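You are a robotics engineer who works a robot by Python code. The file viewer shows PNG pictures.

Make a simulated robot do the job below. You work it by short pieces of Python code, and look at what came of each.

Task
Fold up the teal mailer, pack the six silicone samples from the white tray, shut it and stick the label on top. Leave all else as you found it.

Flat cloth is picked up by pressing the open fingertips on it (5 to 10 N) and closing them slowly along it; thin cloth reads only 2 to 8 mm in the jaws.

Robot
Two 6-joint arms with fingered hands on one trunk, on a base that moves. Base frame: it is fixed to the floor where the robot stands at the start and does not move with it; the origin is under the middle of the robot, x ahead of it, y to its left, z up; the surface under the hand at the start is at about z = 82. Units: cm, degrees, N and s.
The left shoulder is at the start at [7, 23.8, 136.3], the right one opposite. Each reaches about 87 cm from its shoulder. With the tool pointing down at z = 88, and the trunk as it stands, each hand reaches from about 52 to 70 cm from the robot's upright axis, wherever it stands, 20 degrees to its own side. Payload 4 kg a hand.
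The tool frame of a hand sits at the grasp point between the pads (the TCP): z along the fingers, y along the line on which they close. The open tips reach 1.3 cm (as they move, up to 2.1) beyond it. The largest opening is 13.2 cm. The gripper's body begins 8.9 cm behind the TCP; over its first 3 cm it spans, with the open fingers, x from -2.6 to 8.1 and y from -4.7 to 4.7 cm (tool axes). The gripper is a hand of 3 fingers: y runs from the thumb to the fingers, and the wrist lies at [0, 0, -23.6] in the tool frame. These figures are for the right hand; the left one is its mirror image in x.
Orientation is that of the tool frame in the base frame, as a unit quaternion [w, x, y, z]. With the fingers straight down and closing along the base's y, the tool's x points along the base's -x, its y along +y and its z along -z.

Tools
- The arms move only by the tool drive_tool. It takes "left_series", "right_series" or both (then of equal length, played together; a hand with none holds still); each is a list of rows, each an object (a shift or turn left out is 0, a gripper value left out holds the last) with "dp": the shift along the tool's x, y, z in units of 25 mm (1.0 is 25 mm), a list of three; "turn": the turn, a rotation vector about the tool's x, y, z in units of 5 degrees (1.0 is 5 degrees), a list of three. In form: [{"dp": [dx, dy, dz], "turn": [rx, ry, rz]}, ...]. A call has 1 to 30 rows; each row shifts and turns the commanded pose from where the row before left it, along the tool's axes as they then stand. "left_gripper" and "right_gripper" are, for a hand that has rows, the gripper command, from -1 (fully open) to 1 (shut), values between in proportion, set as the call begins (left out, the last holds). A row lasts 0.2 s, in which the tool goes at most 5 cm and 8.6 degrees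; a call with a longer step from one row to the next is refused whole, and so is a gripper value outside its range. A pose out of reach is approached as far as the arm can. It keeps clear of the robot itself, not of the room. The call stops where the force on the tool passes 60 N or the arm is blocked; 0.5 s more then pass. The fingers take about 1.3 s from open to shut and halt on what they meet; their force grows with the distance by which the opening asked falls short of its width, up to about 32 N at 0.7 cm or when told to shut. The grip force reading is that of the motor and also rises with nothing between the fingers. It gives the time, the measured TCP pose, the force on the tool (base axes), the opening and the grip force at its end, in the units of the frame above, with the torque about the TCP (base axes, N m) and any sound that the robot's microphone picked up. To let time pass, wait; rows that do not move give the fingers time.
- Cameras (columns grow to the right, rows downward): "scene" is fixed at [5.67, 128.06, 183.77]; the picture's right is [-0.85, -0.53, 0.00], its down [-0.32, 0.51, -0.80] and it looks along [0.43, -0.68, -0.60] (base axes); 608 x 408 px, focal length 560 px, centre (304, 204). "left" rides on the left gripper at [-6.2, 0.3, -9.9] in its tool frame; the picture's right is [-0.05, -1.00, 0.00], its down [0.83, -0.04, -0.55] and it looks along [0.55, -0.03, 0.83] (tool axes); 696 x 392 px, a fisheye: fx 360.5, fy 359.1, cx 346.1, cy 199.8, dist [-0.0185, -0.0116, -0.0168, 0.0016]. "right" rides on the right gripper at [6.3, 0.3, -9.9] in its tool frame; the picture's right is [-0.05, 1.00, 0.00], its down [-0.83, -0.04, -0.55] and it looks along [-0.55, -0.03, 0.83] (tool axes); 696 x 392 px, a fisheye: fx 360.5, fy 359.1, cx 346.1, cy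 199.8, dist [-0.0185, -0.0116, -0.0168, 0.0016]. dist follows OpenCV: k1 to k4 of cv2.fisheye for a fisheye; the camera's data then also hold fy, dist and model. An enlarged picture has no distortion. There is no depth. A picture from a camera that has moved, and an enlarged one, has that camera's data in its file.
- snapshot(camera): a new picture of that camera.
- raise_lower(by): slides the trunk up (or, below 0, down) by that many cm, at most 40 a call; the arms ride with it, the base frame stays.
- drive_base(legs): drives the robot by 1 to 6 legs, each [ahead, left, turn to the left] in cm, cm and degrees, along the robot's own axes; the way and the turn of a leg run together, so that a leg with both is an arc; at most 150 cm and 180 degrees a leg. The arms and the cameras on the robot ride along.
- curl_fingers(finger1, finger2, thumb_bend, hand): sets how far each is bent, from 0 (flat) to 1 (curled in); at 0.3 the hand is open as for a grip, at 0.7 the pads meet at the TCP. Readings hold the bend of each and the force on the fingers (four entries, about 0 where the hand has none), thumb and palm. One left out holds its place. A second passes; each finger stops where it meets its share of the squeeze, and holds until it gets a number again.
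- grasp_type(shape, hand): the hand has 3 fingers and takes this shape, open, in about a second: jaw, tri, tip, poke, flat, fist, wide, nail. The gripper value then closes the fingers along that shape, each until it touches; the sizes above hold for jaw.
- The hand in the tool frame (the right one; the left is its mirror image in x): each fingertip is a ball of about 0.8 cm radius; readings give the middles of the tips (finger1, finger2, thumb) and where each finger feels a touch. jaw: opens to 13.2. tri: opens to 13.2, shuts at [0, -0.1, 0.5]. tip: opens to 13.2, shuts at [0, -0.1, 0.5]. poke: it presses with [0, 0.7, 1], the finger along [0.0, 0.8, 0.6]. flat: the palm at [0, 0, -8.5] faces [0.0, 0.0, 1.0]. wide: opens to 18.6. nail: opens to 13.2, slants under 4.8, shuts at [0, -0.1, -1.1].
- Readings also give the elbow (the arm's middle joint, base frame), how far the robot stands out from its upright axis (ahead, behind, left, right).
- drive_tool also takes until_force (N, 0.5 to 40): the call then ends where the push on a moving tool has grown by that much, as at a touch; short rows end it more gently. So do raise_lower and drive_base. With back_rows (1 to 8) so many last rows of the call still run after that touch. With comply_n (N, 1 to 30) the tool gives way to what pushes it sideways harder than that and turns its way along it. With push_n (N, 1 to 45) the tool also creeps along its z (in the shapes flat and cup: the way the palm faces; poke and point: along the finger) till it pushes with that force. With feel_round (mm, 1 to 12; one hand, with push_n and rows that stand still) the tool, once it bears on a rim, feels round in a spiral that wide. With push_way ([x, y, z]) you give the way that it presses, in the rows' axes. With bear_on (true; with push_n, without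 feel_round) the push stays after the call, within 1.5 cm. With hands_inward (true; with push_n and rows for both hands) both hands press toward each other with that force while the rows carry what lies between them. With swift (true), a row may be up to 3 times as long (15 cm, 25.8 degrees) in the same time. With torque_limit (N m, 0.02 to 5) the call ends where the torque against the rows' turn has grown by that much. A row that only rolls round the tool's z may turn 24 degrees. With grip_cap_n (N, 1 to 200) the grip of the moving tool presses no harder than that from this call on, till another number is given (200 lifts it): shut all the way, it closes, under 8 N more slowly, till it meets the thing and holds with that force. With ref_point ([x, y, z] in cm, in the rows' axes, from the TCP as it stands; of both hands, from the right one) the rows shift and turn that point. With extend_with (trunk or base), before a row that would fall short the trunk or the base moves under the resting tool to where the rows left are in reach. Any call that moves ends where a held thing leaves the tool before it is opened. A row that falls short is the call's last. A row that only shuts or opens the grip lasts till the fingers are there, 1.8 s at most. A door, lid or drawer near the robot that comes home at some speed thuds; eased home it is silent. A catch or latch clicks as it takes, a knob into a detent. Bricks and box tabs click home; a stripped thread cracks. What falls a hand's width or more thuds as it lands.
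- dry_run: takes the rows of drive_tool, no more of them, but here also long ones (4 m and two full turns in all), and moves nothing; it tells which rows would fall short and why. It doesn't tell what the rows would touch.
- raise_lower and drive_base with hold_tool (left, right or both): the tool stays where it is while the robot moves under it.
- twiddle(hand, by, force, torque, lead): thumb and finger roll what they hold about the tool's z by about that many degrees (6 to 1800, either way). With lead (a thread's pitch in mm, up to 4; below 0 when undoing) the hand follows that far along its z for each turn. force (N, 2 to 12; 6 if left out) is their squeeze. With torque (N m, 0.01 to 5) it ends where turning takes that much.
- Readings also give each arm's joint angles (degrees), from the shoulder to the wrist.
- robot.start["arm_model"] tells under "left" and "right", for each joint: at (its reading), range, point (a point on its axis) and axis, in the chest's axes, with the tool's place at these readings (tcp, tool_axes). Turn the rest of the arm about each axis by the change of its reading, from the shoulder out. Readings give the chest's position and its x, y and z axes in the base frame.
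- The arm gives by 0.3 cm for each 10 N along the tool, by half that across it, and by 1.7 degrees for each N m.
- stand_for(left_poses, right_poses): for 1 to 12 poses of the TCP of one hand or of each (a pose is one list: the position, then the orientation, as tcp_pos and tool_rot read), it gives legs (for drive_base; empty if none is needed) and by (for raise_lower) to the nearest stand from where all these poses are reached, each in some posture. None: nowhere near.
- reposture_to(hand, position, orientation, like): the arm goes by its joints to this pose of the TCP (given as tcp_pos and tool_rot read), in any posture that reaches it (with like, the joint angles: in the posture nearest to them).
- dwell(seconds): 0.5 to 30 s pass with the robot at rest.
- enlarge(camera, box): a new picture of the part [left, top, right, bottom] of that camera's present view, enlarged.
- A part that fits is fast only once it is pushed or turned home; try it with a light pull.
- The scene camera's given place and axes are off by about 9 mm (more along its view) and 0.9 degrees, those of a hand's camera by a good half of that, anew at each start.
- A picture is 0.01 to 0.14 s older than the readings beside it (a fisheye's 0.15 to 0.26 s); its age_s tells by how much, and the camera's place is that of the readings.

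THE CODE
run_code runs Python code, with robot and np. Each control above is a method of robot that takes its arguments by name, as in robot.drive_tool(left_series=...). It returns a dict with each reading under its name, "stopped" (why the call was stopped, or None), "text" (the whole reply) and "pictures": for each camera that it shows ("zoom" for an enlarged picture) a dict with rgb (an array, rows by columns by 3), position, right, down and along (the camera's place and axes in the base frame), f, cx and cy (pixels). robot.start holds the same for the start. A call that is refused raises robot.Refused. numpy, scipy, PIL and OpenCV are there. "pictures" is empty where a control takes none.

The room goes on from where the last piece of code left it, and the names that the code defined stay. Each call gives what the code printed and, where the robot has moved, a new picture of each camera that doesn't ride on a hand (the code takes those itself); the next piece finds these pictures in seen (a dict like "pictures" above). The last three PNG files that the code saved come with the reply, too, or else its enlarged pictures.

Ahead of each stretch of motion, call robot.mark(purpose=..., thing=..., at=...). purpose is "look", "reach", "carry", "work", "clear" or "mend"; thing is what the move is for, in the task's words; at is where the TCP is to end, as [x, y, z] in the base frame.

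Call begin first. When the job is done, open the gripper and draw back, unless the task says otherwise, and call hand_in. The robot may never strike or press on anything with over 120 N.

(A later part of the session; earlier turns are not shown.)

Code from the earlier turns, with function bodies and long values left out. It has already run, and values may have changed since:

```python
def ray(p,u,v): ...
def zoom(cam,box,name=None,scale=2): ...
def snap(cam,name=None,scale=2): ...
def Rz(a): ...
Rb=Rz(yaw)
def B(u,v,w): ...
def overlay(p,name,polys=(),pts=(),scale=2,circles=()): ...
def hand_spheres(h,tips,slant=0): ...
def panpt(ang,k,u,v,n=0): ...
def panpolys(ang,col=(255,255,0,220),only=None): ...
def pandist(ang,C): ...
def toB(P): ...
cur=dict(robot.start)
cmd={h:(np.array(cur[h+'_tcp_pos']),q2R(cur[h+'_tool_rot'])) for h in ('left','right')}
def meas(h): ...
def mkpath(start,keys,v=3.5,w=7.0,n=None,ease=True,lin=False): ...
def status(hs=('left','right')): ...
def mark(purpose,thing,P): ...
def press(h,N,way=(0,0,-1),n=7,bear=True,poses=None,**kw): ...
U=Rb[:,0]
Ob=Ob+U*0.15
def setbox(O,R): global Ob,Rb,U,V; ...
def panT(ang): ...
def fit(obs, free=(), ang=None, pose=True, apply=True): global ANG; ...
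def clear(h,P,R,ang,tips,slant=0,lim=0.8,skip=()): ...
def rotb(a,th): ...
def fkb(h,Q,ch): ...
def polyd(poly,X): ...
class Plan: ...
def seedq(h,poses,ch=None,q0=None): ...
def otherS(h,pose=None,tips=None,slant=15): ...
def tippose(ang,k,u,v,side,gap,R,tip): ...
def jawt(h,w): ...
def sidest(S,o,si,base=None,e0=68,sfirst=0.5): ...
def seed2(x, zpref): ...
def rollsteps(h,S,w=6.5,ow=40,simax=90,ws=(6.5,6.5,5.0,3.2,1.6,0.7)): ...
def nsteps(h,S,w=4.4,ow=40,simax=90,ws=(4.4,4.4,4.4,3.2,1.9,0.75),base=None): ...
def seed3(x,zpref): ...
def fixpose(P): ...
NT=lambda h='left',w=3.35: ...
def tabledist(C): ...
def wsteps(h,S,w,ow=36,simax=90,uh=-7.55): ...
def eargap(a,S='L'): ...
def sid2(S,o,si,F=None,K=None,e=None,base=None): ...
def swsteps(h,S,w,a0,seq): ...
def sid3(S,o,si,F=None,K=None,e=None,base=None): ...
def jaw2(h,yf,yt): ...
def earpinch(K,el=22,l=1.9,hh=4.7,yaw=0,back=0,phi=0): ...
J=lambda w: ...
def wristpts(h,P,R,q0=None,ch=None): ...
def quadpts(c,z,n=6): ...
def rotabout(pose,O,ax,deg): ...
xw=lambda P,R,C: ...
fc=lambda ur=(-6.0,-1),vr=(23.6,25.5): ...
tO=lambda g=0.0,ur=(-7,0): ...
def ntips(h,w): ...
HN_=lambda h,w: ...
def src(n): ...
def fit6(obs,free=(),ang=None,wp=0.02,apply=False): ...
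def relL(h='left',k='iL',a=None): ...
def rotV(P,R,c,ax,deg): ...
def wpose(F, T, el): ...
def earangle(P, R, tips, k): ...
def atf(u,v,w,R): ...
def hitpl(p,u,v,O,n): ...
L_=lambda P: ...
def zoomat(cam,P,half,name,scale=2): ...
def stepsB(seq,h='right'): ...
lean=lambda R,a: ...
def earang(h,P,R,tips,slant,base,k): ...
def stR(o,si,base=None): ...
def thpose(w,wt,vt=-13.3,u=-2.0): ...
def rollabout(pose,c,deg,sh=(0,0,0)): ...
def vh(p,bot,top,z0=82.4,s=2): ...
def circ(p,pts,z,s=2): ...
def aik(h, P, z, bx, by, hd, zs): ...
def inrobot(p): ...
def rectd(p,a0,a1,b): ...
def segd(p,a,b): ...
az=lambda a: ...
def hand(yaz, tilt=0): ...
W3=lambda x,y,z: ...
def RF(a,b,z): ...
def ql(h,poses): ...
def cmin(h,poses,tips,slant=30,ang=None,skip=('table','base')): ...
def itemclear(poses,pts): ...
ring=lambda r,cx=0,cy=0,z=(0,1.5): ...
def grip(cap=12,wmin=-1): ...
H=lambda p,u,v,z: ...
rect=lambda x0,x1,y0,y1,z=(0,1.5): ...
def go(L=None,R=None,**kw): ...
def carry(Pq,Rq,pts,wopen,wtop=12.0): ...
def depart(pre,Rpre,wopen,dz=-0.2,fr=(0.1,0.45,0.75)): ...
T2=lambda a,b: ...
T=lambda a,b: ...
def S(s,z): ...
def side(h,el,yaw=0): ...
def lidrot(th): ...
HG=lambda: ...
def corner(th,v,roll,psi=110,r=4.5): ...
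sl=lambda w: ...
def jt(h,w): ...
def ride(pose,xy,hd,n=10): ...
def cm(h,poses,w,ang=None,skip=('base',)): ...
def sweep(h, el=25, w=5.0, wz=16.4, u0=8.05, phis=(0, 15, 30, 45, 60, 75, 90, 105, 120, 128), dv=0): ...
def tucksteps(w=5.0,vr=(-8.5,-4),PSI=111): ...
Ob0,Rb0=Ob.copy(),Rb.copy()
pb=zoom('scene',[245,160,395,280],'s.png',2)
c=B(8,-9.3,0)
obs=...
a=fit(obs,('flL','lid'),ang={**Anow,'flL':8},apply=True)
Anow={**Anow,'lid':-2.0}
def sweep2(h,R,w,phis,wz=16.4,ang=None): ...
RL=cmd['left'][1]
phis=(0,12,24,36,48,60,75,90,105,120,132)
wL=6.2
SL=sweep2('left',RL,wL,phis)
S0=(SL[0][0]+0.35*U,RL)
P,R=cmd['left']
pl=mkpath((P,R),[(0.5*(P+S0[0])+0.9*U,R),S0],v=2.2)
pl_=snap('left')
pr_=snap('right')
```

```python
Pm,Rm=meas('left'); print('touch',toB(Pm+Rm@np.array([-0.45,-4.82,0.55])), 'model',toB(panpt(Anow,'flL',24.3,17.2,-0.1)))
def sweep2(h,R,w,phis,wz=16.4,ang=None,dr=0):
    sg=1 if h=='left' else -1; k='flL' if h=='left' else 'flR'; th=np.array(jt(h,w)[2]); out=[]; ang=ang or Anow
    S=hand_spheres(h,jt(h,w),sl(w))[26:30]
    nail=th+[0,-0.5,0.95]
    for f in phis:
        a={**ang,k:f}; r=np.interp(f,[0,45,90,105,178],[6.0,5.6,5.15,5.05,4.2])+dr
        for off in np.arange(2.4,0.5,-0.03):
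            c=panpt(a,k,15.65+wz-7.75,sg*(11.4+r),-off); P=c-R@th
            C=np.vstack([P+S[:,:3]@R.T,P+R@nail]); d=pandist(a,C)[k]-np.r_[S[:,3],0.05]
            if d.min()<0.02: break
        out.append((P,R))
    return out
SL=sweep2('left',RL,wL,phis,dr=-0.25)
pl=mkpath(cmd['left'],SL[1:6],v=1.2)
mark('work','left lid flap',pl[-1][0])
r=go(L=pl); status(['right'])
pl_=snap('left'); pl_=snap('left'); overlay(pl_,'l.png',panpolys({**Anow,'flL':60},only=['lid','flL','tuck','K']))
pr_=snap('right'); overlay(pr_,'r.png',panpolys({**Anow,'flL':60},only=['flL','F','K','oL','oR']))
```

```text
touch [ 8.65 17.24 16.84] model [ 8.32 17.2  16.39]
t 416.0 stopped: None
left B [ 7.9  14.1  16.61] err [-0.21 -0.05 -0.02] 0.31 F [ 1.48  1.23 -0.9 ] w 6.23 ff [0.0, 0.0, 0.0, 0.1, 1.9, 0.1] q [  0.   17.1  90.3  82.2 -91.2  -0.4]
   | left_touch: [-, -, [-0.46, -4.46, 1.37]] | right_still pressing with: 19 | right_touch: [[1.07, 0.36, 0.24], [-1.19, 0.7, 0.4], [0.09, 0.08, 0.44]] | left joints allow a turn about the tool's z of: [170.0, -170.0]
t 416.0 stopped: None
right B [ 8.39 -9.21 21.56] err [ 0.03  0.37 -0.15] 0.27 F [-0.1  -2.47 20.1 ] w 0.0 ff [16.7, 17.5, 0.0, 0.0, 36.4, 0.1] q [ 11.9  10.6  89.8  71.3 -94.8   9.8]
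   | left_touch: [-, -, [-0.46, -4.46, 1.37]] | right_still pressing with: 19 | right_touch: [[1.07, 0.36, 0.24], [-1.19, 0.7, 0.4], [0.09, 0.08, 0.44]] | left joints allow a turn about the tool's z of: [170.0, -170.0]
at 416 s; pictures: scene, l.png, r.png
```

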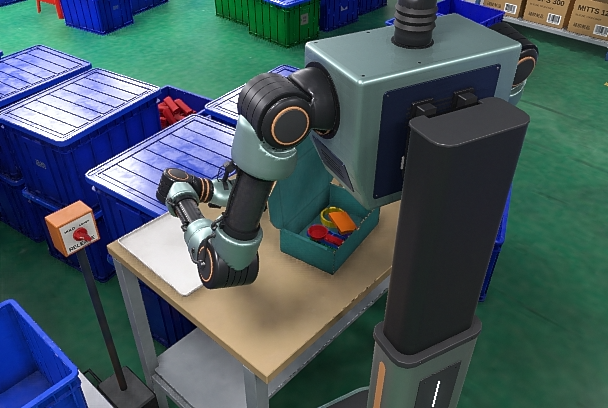

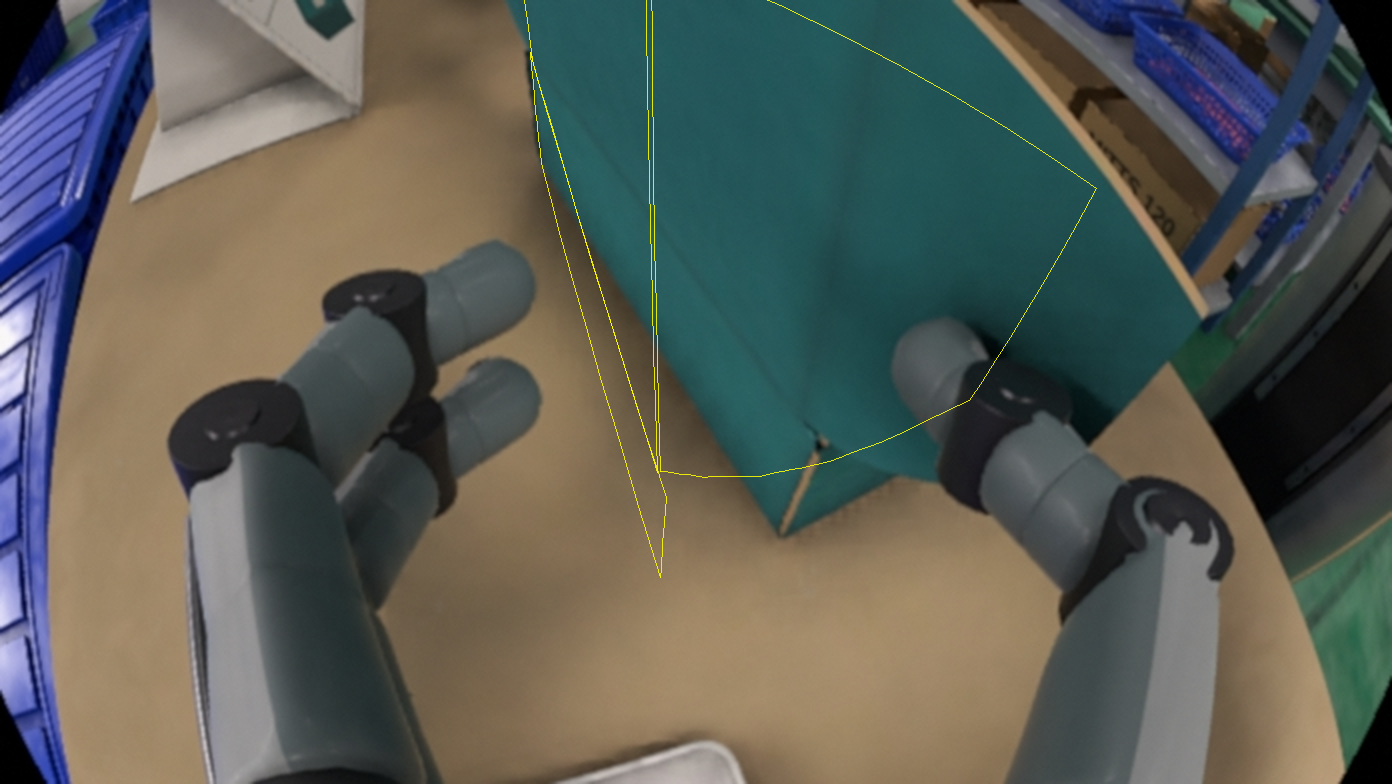

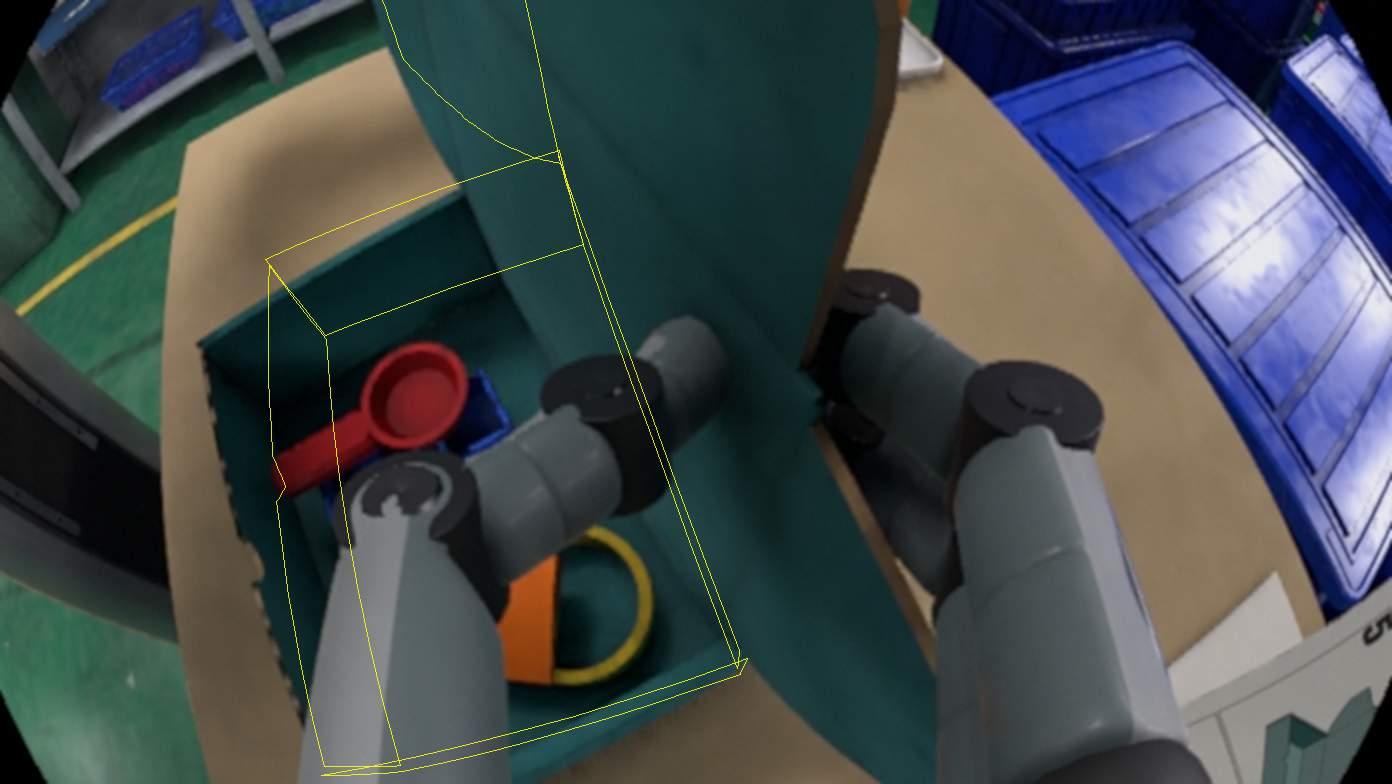

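```python
pb=zoom('scene',[255,165,405,285],'s.png',2); pl_=snap('left'); pr_=snap('right')
c=B(8,-12,0); setbox(c+Rz(10)@(Ob-c),Rz(10)@Rb)
obs=[(pl_,782,538,2,'base',8.2,12.45,-0.1),(pl_,1203,318,2,'flL',28.5,18.1,0),(pl_,808,428,2,'lid',15.7,11.4,0),
     (pr_,200,345,2,'F',-15.5,12.3,0),(pr_,262,566,2,'F',-14.5,0,0),(pr_,816,385,2,'lid',31.3,-11.4,0)]
a=fit(obs,('flL','lid'),ang={**Anow,'flL':20},apply=True)
print(Ob,np.degrees(np.arctan2(Rb[1,0],Rb[0,0])))
Pm,Rm=meas('left'); X_=Pm+Rm@np.array([-0.46,-4.46,1.37]); Rk,tk=panT(a)['flL']; print('touch on flap',(Rk.T@(X_-tk)).round(2))
overlay(pb,'s.png',panpolys(a,only=['base','F','K','lid','oL','oR','flL','flR'])); overlay(pl_,'l.png',panpolys(a,only=['lid','flL','tuck','K'])); overlay(pr_,'r.png',panpolys(a,only=['lid','F','K','oL','oR','flR']))
status()
```

```text
dpose [-0.23 -0.01  1.58] {'flL': 11.3, 'lid': -6.3} res [0.25 0.3  0.16 0.14 0.21 0.22]
[63.69 24.15 82.  ] -0.1725000281142216
touch on flap [24.36 14.36 -0.17]
t 416.0 stopped: None
left B [13.04 13.37 16.61] err [-0.22 -0.   -0.02] 0.31 F [ 1.7   0.91 -0.9 ] w 6.23 ff [0.0, 0.0, 0.0, 0.1, 1.9, 0.1] q [  0.   17.1  90.3  82.2 -91.2  -0.4]
right B [ 8.84 -9.56 21.56] err [ 0.11  0.36 -0.15] 0.27 F [-0.59 -2.4  20.1 ] w 0.0 ff [16.7, 17.5, 0.0, 0.0, 36.4, 0.1] q [ 11.9  10.6  89.8  71.3 -94.8   9.8]
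   | left_touch: [-, -, [-0.46, -4.46, 1.37]] | right_still pressing with: 19 | right_touch: [[1.07, 0.36, 0.24], [-1.19, 0.7, 0.4], [0.09, 0.08, 0.44]] | left joints allow a turn about the tool's z of: [170.0, -170.0]
at 416 s; pictures: s.png, l.png, r.png
```

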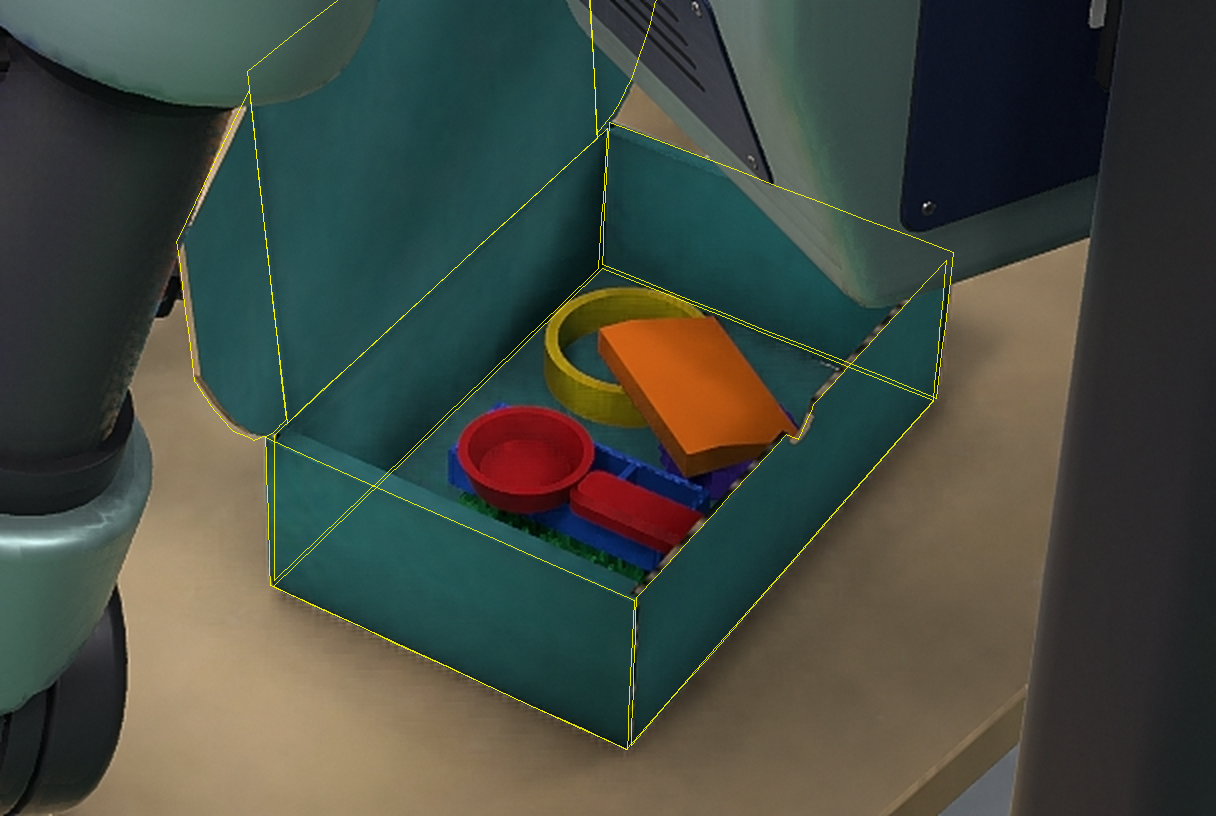

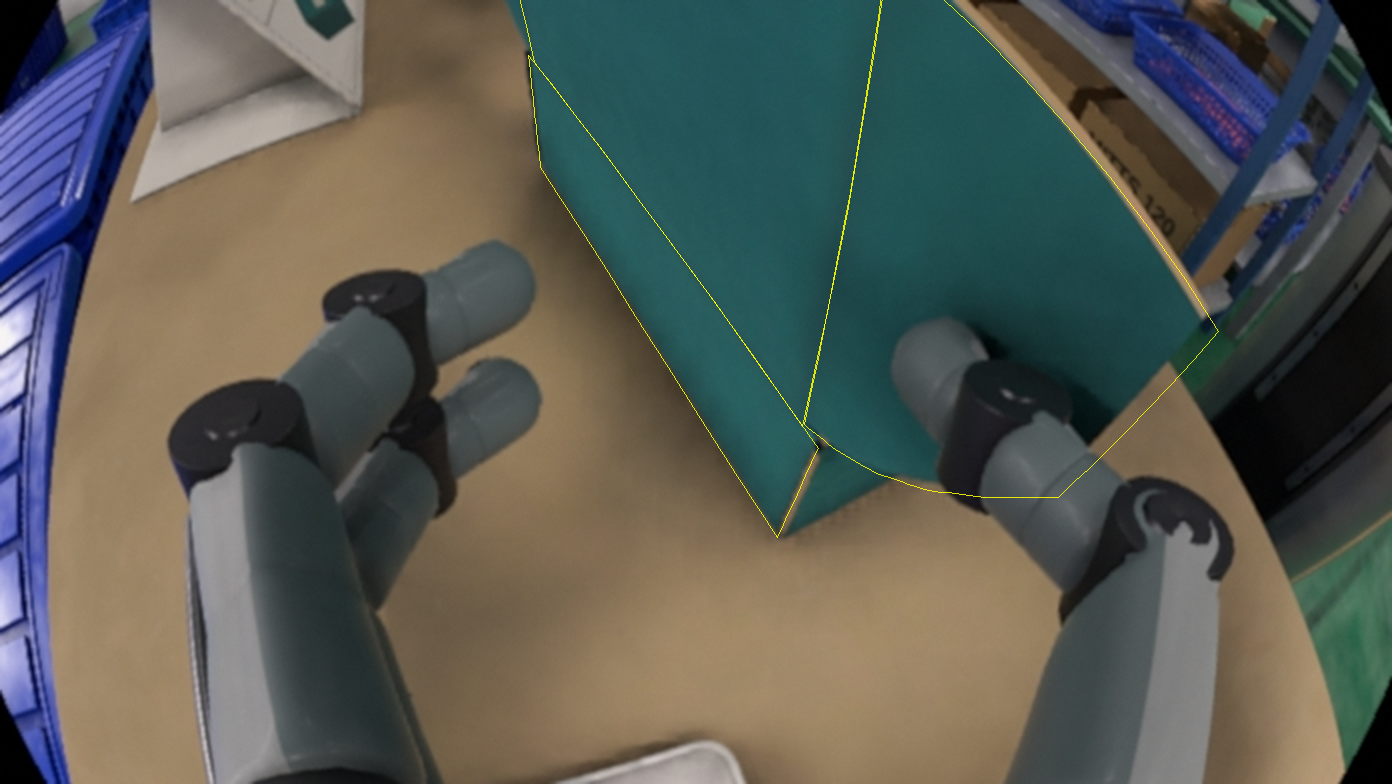

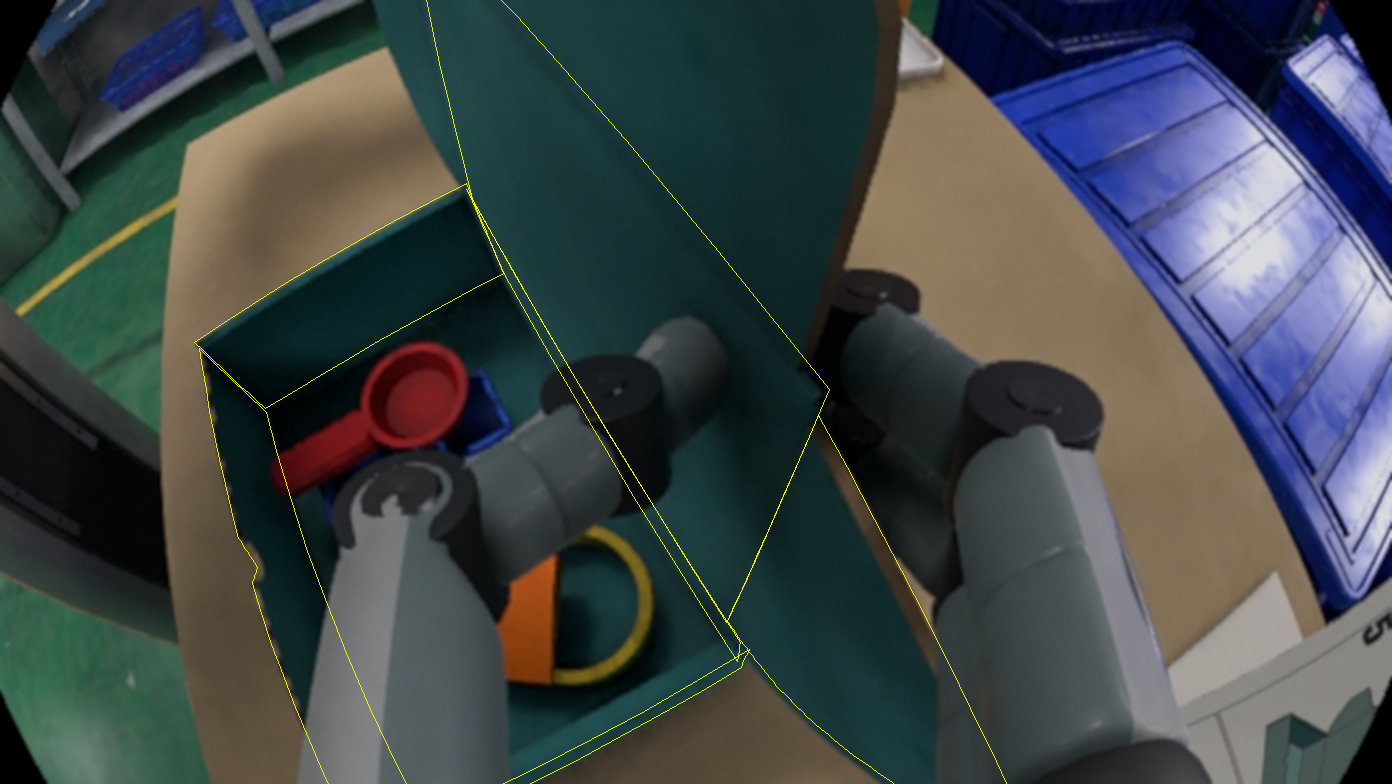

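```python
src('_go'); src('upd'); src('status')
Anow={**Anow,'lid':-5.5}
print(toB(meas('left')[0]),toB(cmd['left'][0]),(Rb.T@cmd['left'][1]).T.round(2))
```

```text
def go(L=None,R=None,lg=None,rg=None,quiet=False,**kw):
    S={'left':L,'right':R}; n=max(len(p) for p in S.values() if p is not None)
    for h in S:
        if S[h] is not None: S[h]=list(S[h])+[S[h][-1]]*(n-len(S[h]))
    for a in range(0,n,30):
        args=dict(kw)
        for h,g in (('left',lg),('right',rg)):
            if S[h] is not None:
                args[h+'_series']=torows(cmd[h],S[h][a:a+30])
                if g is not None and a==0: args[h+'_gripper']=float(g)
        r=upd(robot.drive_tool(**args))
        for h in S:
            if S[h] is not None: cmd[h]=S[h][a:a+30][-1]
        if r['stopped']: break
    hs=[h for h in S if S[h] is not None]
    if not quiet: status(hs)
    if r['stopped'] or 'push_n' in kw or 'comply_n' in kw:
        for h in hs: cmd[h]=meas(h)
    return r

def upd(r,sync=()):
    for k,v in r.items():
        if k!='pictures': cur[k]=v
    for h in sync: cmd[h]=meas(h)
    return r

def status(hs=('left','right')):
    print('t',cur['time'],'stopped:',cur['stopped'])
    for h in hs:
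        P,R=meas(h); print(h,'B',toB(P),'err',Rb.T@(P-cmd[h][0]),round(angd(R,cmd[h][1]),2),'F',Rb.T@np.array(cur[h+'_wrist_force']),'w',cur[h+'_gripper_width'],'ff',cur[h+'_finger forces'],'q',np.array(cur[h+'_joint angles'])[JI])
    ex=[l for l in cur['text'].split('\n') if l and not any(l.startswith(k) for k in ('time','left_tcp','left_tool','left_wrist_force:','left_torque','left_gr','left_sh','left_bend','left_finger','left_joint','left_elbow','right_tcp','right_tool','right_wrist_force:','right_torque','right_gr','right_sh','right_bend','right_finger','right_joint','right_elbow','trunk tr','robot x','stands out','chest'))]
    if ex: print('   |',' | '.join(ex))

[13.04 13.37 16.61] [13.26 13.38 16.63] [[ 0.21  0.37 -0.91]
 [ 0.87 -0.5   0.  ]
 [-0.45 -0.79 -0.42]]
at 416 s; pictures: none, as the robot has not moved
```

```python
RL=side('left',25); RL=Rb0@Rb.T@RL            # the first orientation, square to the old box frame
w3=3.0; th=np.array(jt('left',w3)[2]); TH=lambda u,v,w=16.5: (B(u,v,w)-RL@th,RL)
P,R=cmd['left']
k1=[TH(10.7,17.5),TH(10.3,20.4),TH(8.0,20.6),TH(7.0,18.6),TH(7.5,16.5)]
p1=mkpath((P,R),k1,v=1.7)
c=meas('right')[0].copy(); c[2]=0
k2=[]
for d in np.linspace(0,-30.5,8)[1:]:
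    t=B(7.85,16.4,16.5); t=c+Rz(d)@(t-c); k2.append((t-RL@th,RL))
p2=mkpath(p1[-1],k2,v=1.6)
cm('left',p1,w3,ang={**Anow,'flL':0}); ql('left',p1+p2); print(len(p1),len(p2))
Pr,Rr=cmd['right']; pr=[(Pr+B(0,-0.1,0.2)-Ob,Rr),(Pr+B(0,-0.15,0.36)-Ob,Rr)]
mark('mend','teal mailer (turn it back)',p2[-1][0])
r=go(L=p1,R=pr,lg=1-w3/6.6)
pl_=snap('left'); pl_=snap('left'); overlay(pl_,'l.png',panpolys(Anow,only=['lid','flL','tuck','K']))
```

```text
left clear {'flL': (9, 'thtip', 0.35)}
left q range [-11.  17.  63.  80. -96.  -8.] [ 20.  28.  98.  92. -86.   0.] max jump [3. 3. 4. 3. 2. 1.] err 0.01 q1 margin 25.1
10 11
t 418.3 stopped: None
left B [ 9.62 15.64 16.71] err [-0.13  0.01  0.04] 0.19 F [-1.1  0.8  0.3] w 3.0 ff [0.1, 0.0, 0.0, 0.0, 0.1, 0.0] q [ -8.   20.   98.   84.9 -88.5   0.1]
right B [ 8.98 -9.63 21.64] err [ 0.25  0.44 -0.43] 0.28 F [ 0.6  1.1 14. ] w 0.0 ff [16.2, 17.2, 0.0, 0.0, 34.1, 0.1] q [ 11.9  10.6  90.   71.3 -95.   10.1]
   | right_touch: [[1.16, 0.32, 0.36], [-1.25, 0.69, 0.33], [0.08, 0.07, 0.47]] | left joints allow a turn about the tool's z of: [170.0, -170.0] | right joints allow a turn about the tool's z of: [160.0, -180.0]
at 418 s; pictures: scene, l.png
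```

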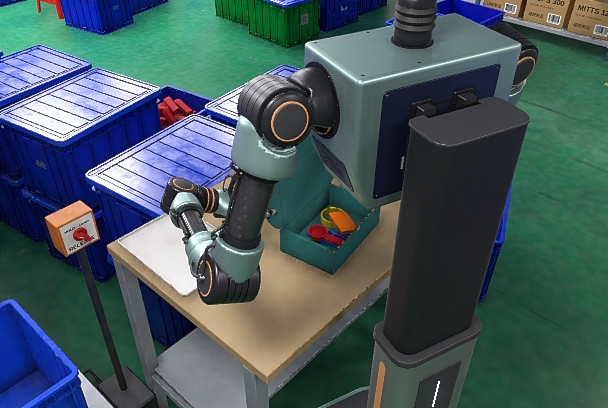

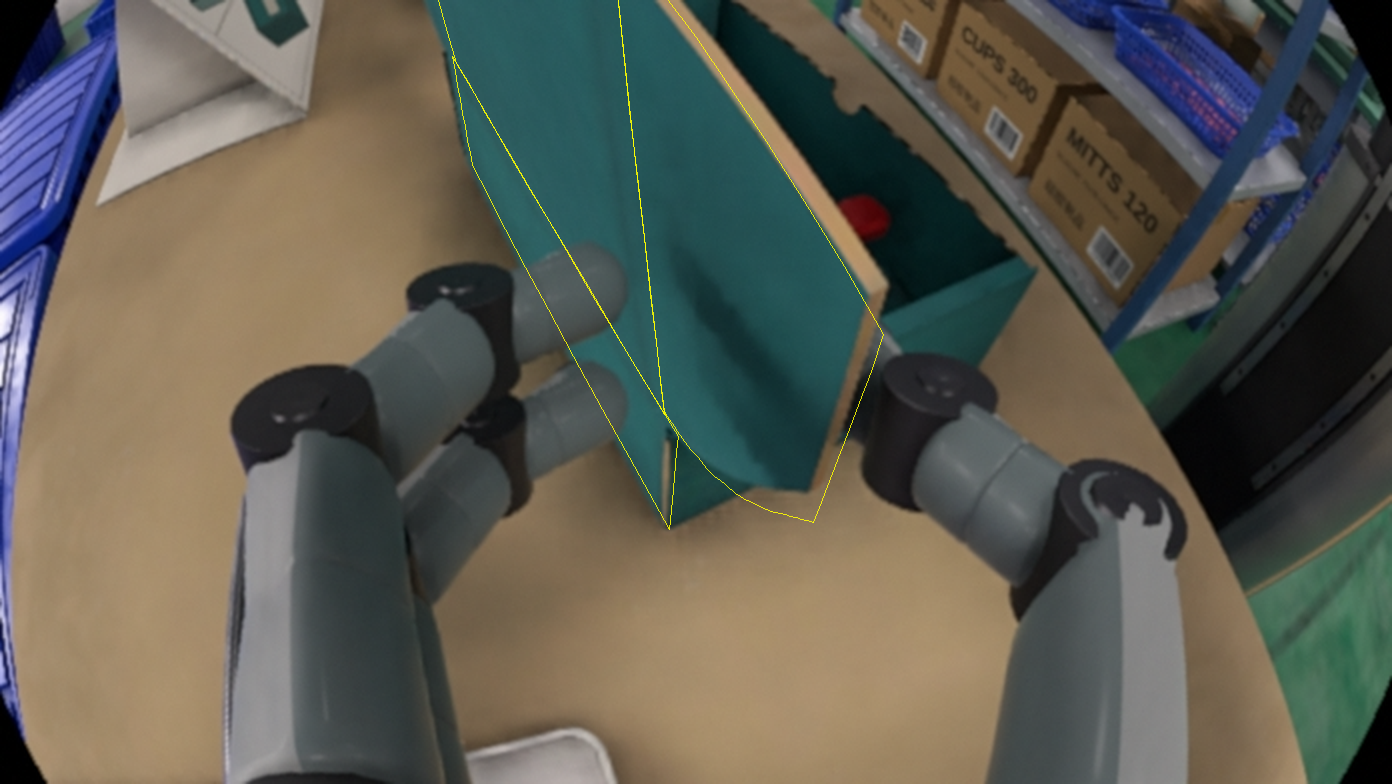

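```python
Pr,Rr=cmd['right']
r=go(R=[(Pr+[0,0,0.4],Rr),(Pr+[0,0,0.75],Rr)])
print(cur['right_wrist_force'])
```

```text
t 419.0 stopped: None
right B [ 8.72 -9.67 21.74] err [-0.01  0.4  -1.08] 0.94 F [ 0.1 -0.1  1.7] w 0.0 ff [15.4, 17.0, 0.1, 0.0, 32.6, 0.1] q [ 11.8  10.8  90.7  71.1 -95.3  11.2]
   | right_touch: [[1.19, 0.27, 0.26], [-1.19, 0.65, 0.37], [0.13, 0.09, 0.36]] | right joints allow a turn about the tool's z of: [160.0, -180.0]
[0.1, -0.1, 1.7]
at 419 s; pictures: scene
```

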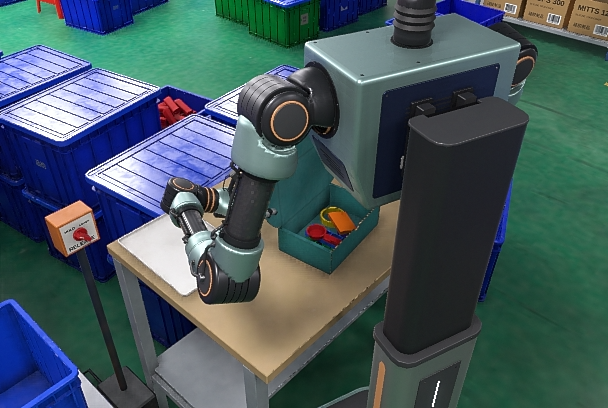

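```python
cmd['right']=meas('right')
k2=[]
for d in np.linspace(0,-31,8)[1:]:
    t=B(7.85,16.15,16.5); t=c+Rz(d)@(t-c); k2.append((t-RL@th,RL))
p2=mkpath(cmd['left'],k2,v=1.5)
mark('mend','teal mailer (turn it back)',p2[-1][0])
r=go(L=p2); status(['right'])
pb=zoom('scene',[235,160,385,275],'s.png',2); pl_=snap('left'); pl_=snap('left','l.png'); pr_=snap('right','r.png')
```

```text
t 422.0 stopped: None
left B [23.36 12.   16.72] err [-0.12 -0.11  0.05] 0.12 F [-1.8   0.09 -0.3 ] w 3.07 ff [0.0, 0.0, 0.0, 0.0, 1.3, 0.0] q [ 19.3  17.   65.2  80.5 -95.6  -7.8]
   | left_touch: [-, -, [-0.02, -1.71, 0.46]] | right_touch: [[1.12, 0.45, 0.62], [-1.23, 0.4, 0.55], [0.02, 0.19, 0.33]] | left joints allow a turn about the tool's z of: [160.0, -180.0]
t 422.0 stopped: None
right B [ 8.71 -9.78 21.78] err [-0.01 -0.11  0.04] 0.54 F [ 1.4 -0.2  0.6] w 0.0 ff [18.8, 13.3, 0.0, 0.0, 31.2, 0.1] q [ 11.4  10.9  91.3  71.2 -95.   11.7]
   | left_touch: [-, -, [-0.02, -1.71, 0.46]] | right_touch: [[1.12, 0.45, 0.62], [-1.23, 0.4, 0.55], [0.02, 0.19, 0.33]] | left joints allow a turn about the tool's z of: [160.0, -180.0]
at 422 s; pictures: scene, s.png, l.png, r.png
```

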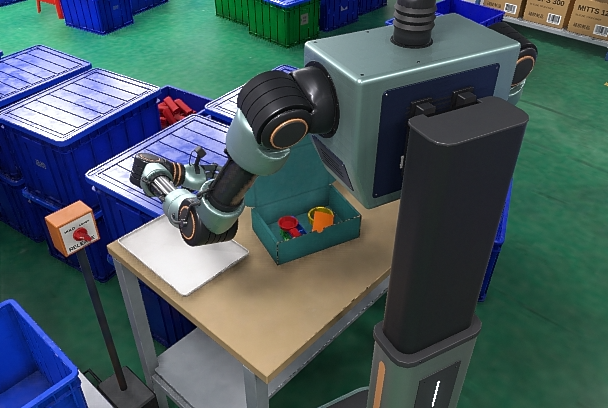

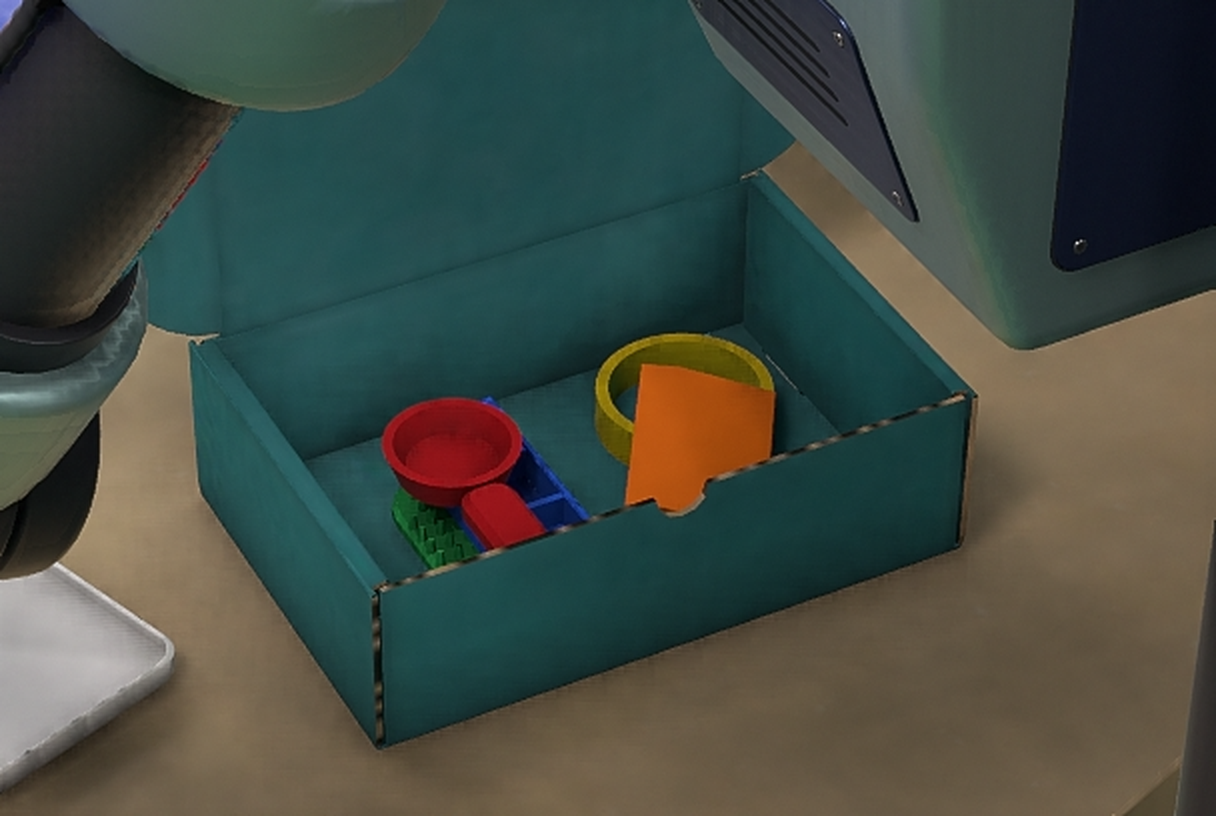

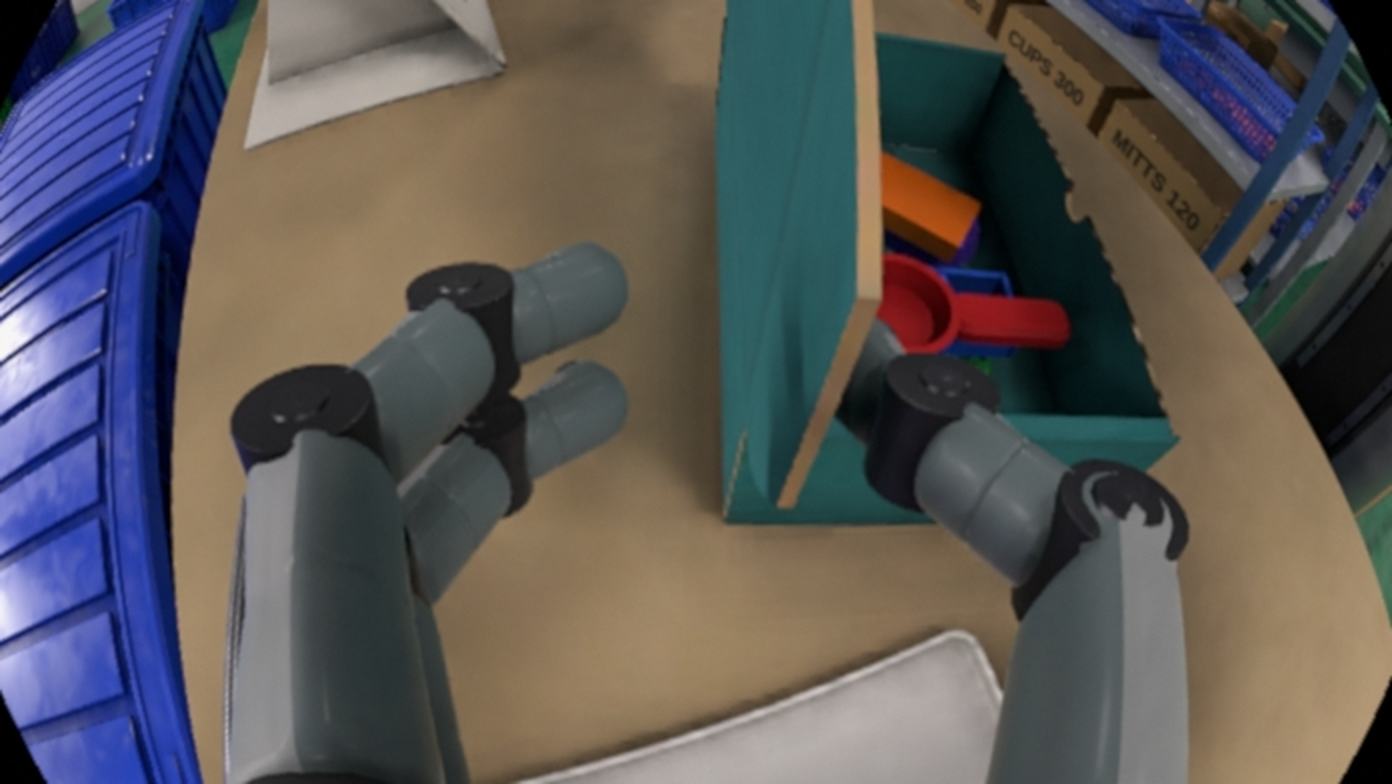

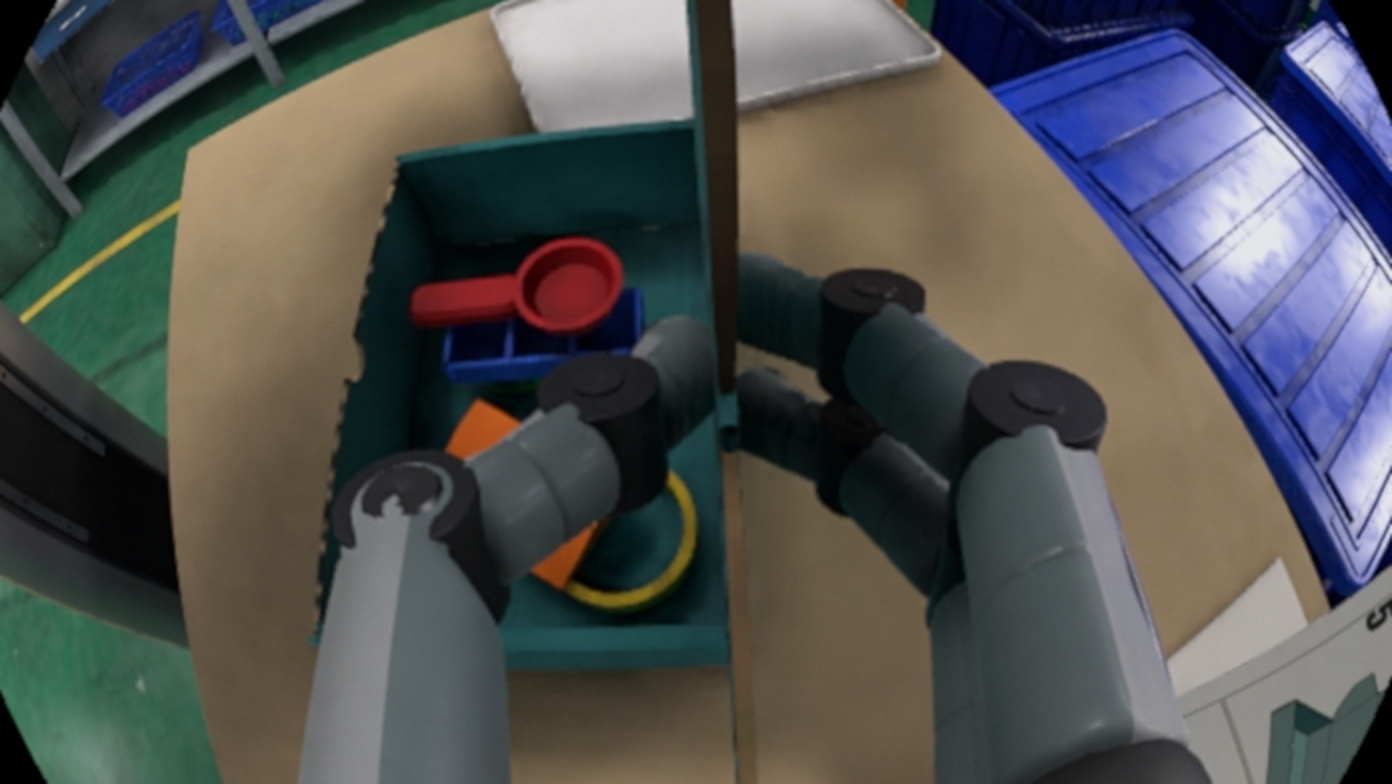

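```python
setbox(Ob0-0.3*Rb0[:,0],Rb0); Anow={**Anow,'lid':-1.5}
obs=[(pl_,727,522,2,'base',8.2,12.45,-0.1),(pl_,1176,439,2,'F',-15.6,12.45,-0.1),(pl_,1006,55,2,'F',-15.5,-12.0,0),(pl_,1072,203,2,'F',-14.5,0,0),(pl_,744,432,2,'K',15.6,12.3,0),
     (pr_,398,157,2,'F',-15.5,12.4,0),(pr_,363,364,2,'F',-14.5,0,0),(pr_,729,420,2,'lid',31.4,-11.4,0),(pr_,314,640,2,'F',-15.5,-12.3,0),
     (pb,380,748,2,'base',-8.2,12.45,-0.1),(pb,962,547,2,'base',-8.2,-12.45,-0.1)]
a=fit(obs,('lid',),ang=Anow,apply=True); Anow={**Anow,'lid':float(a['lid'])}
print(Ob,np.degrees(np.arctan2(Rb[1,0],Rb[0,0])))
Rk,tk=panT(Anow)['lid']
Pm,Rm=meas('left'); print('L touch in lid frame',(Rk.T@(Pm+Rm@np.array([-0.02,-1.71,0.46])-tk)).round(2))
Pm,Rm=meas('right'); print('R touch in lid frame',(Rk.T@(Pm+Rm@np.array([0,0.3,0.45])-tk)).round(2))
for uv,s_ in (((870,298),28.5),((787,503),22.4)):
    d=Rk.T@ray(pl_,uv[0]/2,uv[1]/2); o=Rk.T@(pl_['position']-tk)
    for ss in (s_-0.4,s_,s_+0.4): print(uv,(o+d*(ss-o[0])/d[0]).round(2))
overlay(pl_,'l.png',panpolys(Anow,only=['lid','flL','tuck','K','F','oL'])); status()
```

```text
dpose [0.14 0.48 1.04] {'lid': -0.4} res [0.13 0.19 0.46 0.6  0.26 0.17 0.28 0.09 0.23 0.18 0.11]
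[70.32 26.58 82.  ] -28.989895643524473
L touch in lid frame [24.44 16.04 -0.36]
R touch in lid frame [29.45 -9.33 -0.1 ]
(870, 298) [28.1  17.56 -0.3 ]
(870, 298) [28.5  17.9  -0.45]
(870, 298) [28.9  18.24 -0.61]
(787, 503) [22.   17.61 -0.28]
(787, 503) [22.4  17.78 -0.36]
(787, 503) [22.8  17.95 -0.44]
t 422.0 stopped: None
left B [10.06 16.43 16.72] err [-0.05 -0.16  0.05] 0.12 F [-1.62 -0.78 -0.3 ] w 3.07 ff [0.0, 0.0, 0.0, 0.0, 1.3, 0.0] q [ 19.3  17.   65.2  80.5 -95.6  -7.8]
right B [ 7.72 -9.72 21.78] err [ 0.04 -0.1   0.04] 0.54 F [1.32 0.5  0.6 ] w 0.0 ff [18.8, 13.3, 0.0, 0.0, 31.2, 0.1] q [ 11.4  10.9  91.3  71.2 -95.   11.7]
   | left_touch: [-, -, [-0.02, -1.71, 0.46]] | right_touch: [[1.12, 0.45, 0.62], [-1.23, 0.4, 0.55], [0.02, 0.19, 0.33]] | left joints allow a turn about the tool's z of: [160.0, -180.0]
at 422 s; pictures: l.png
```

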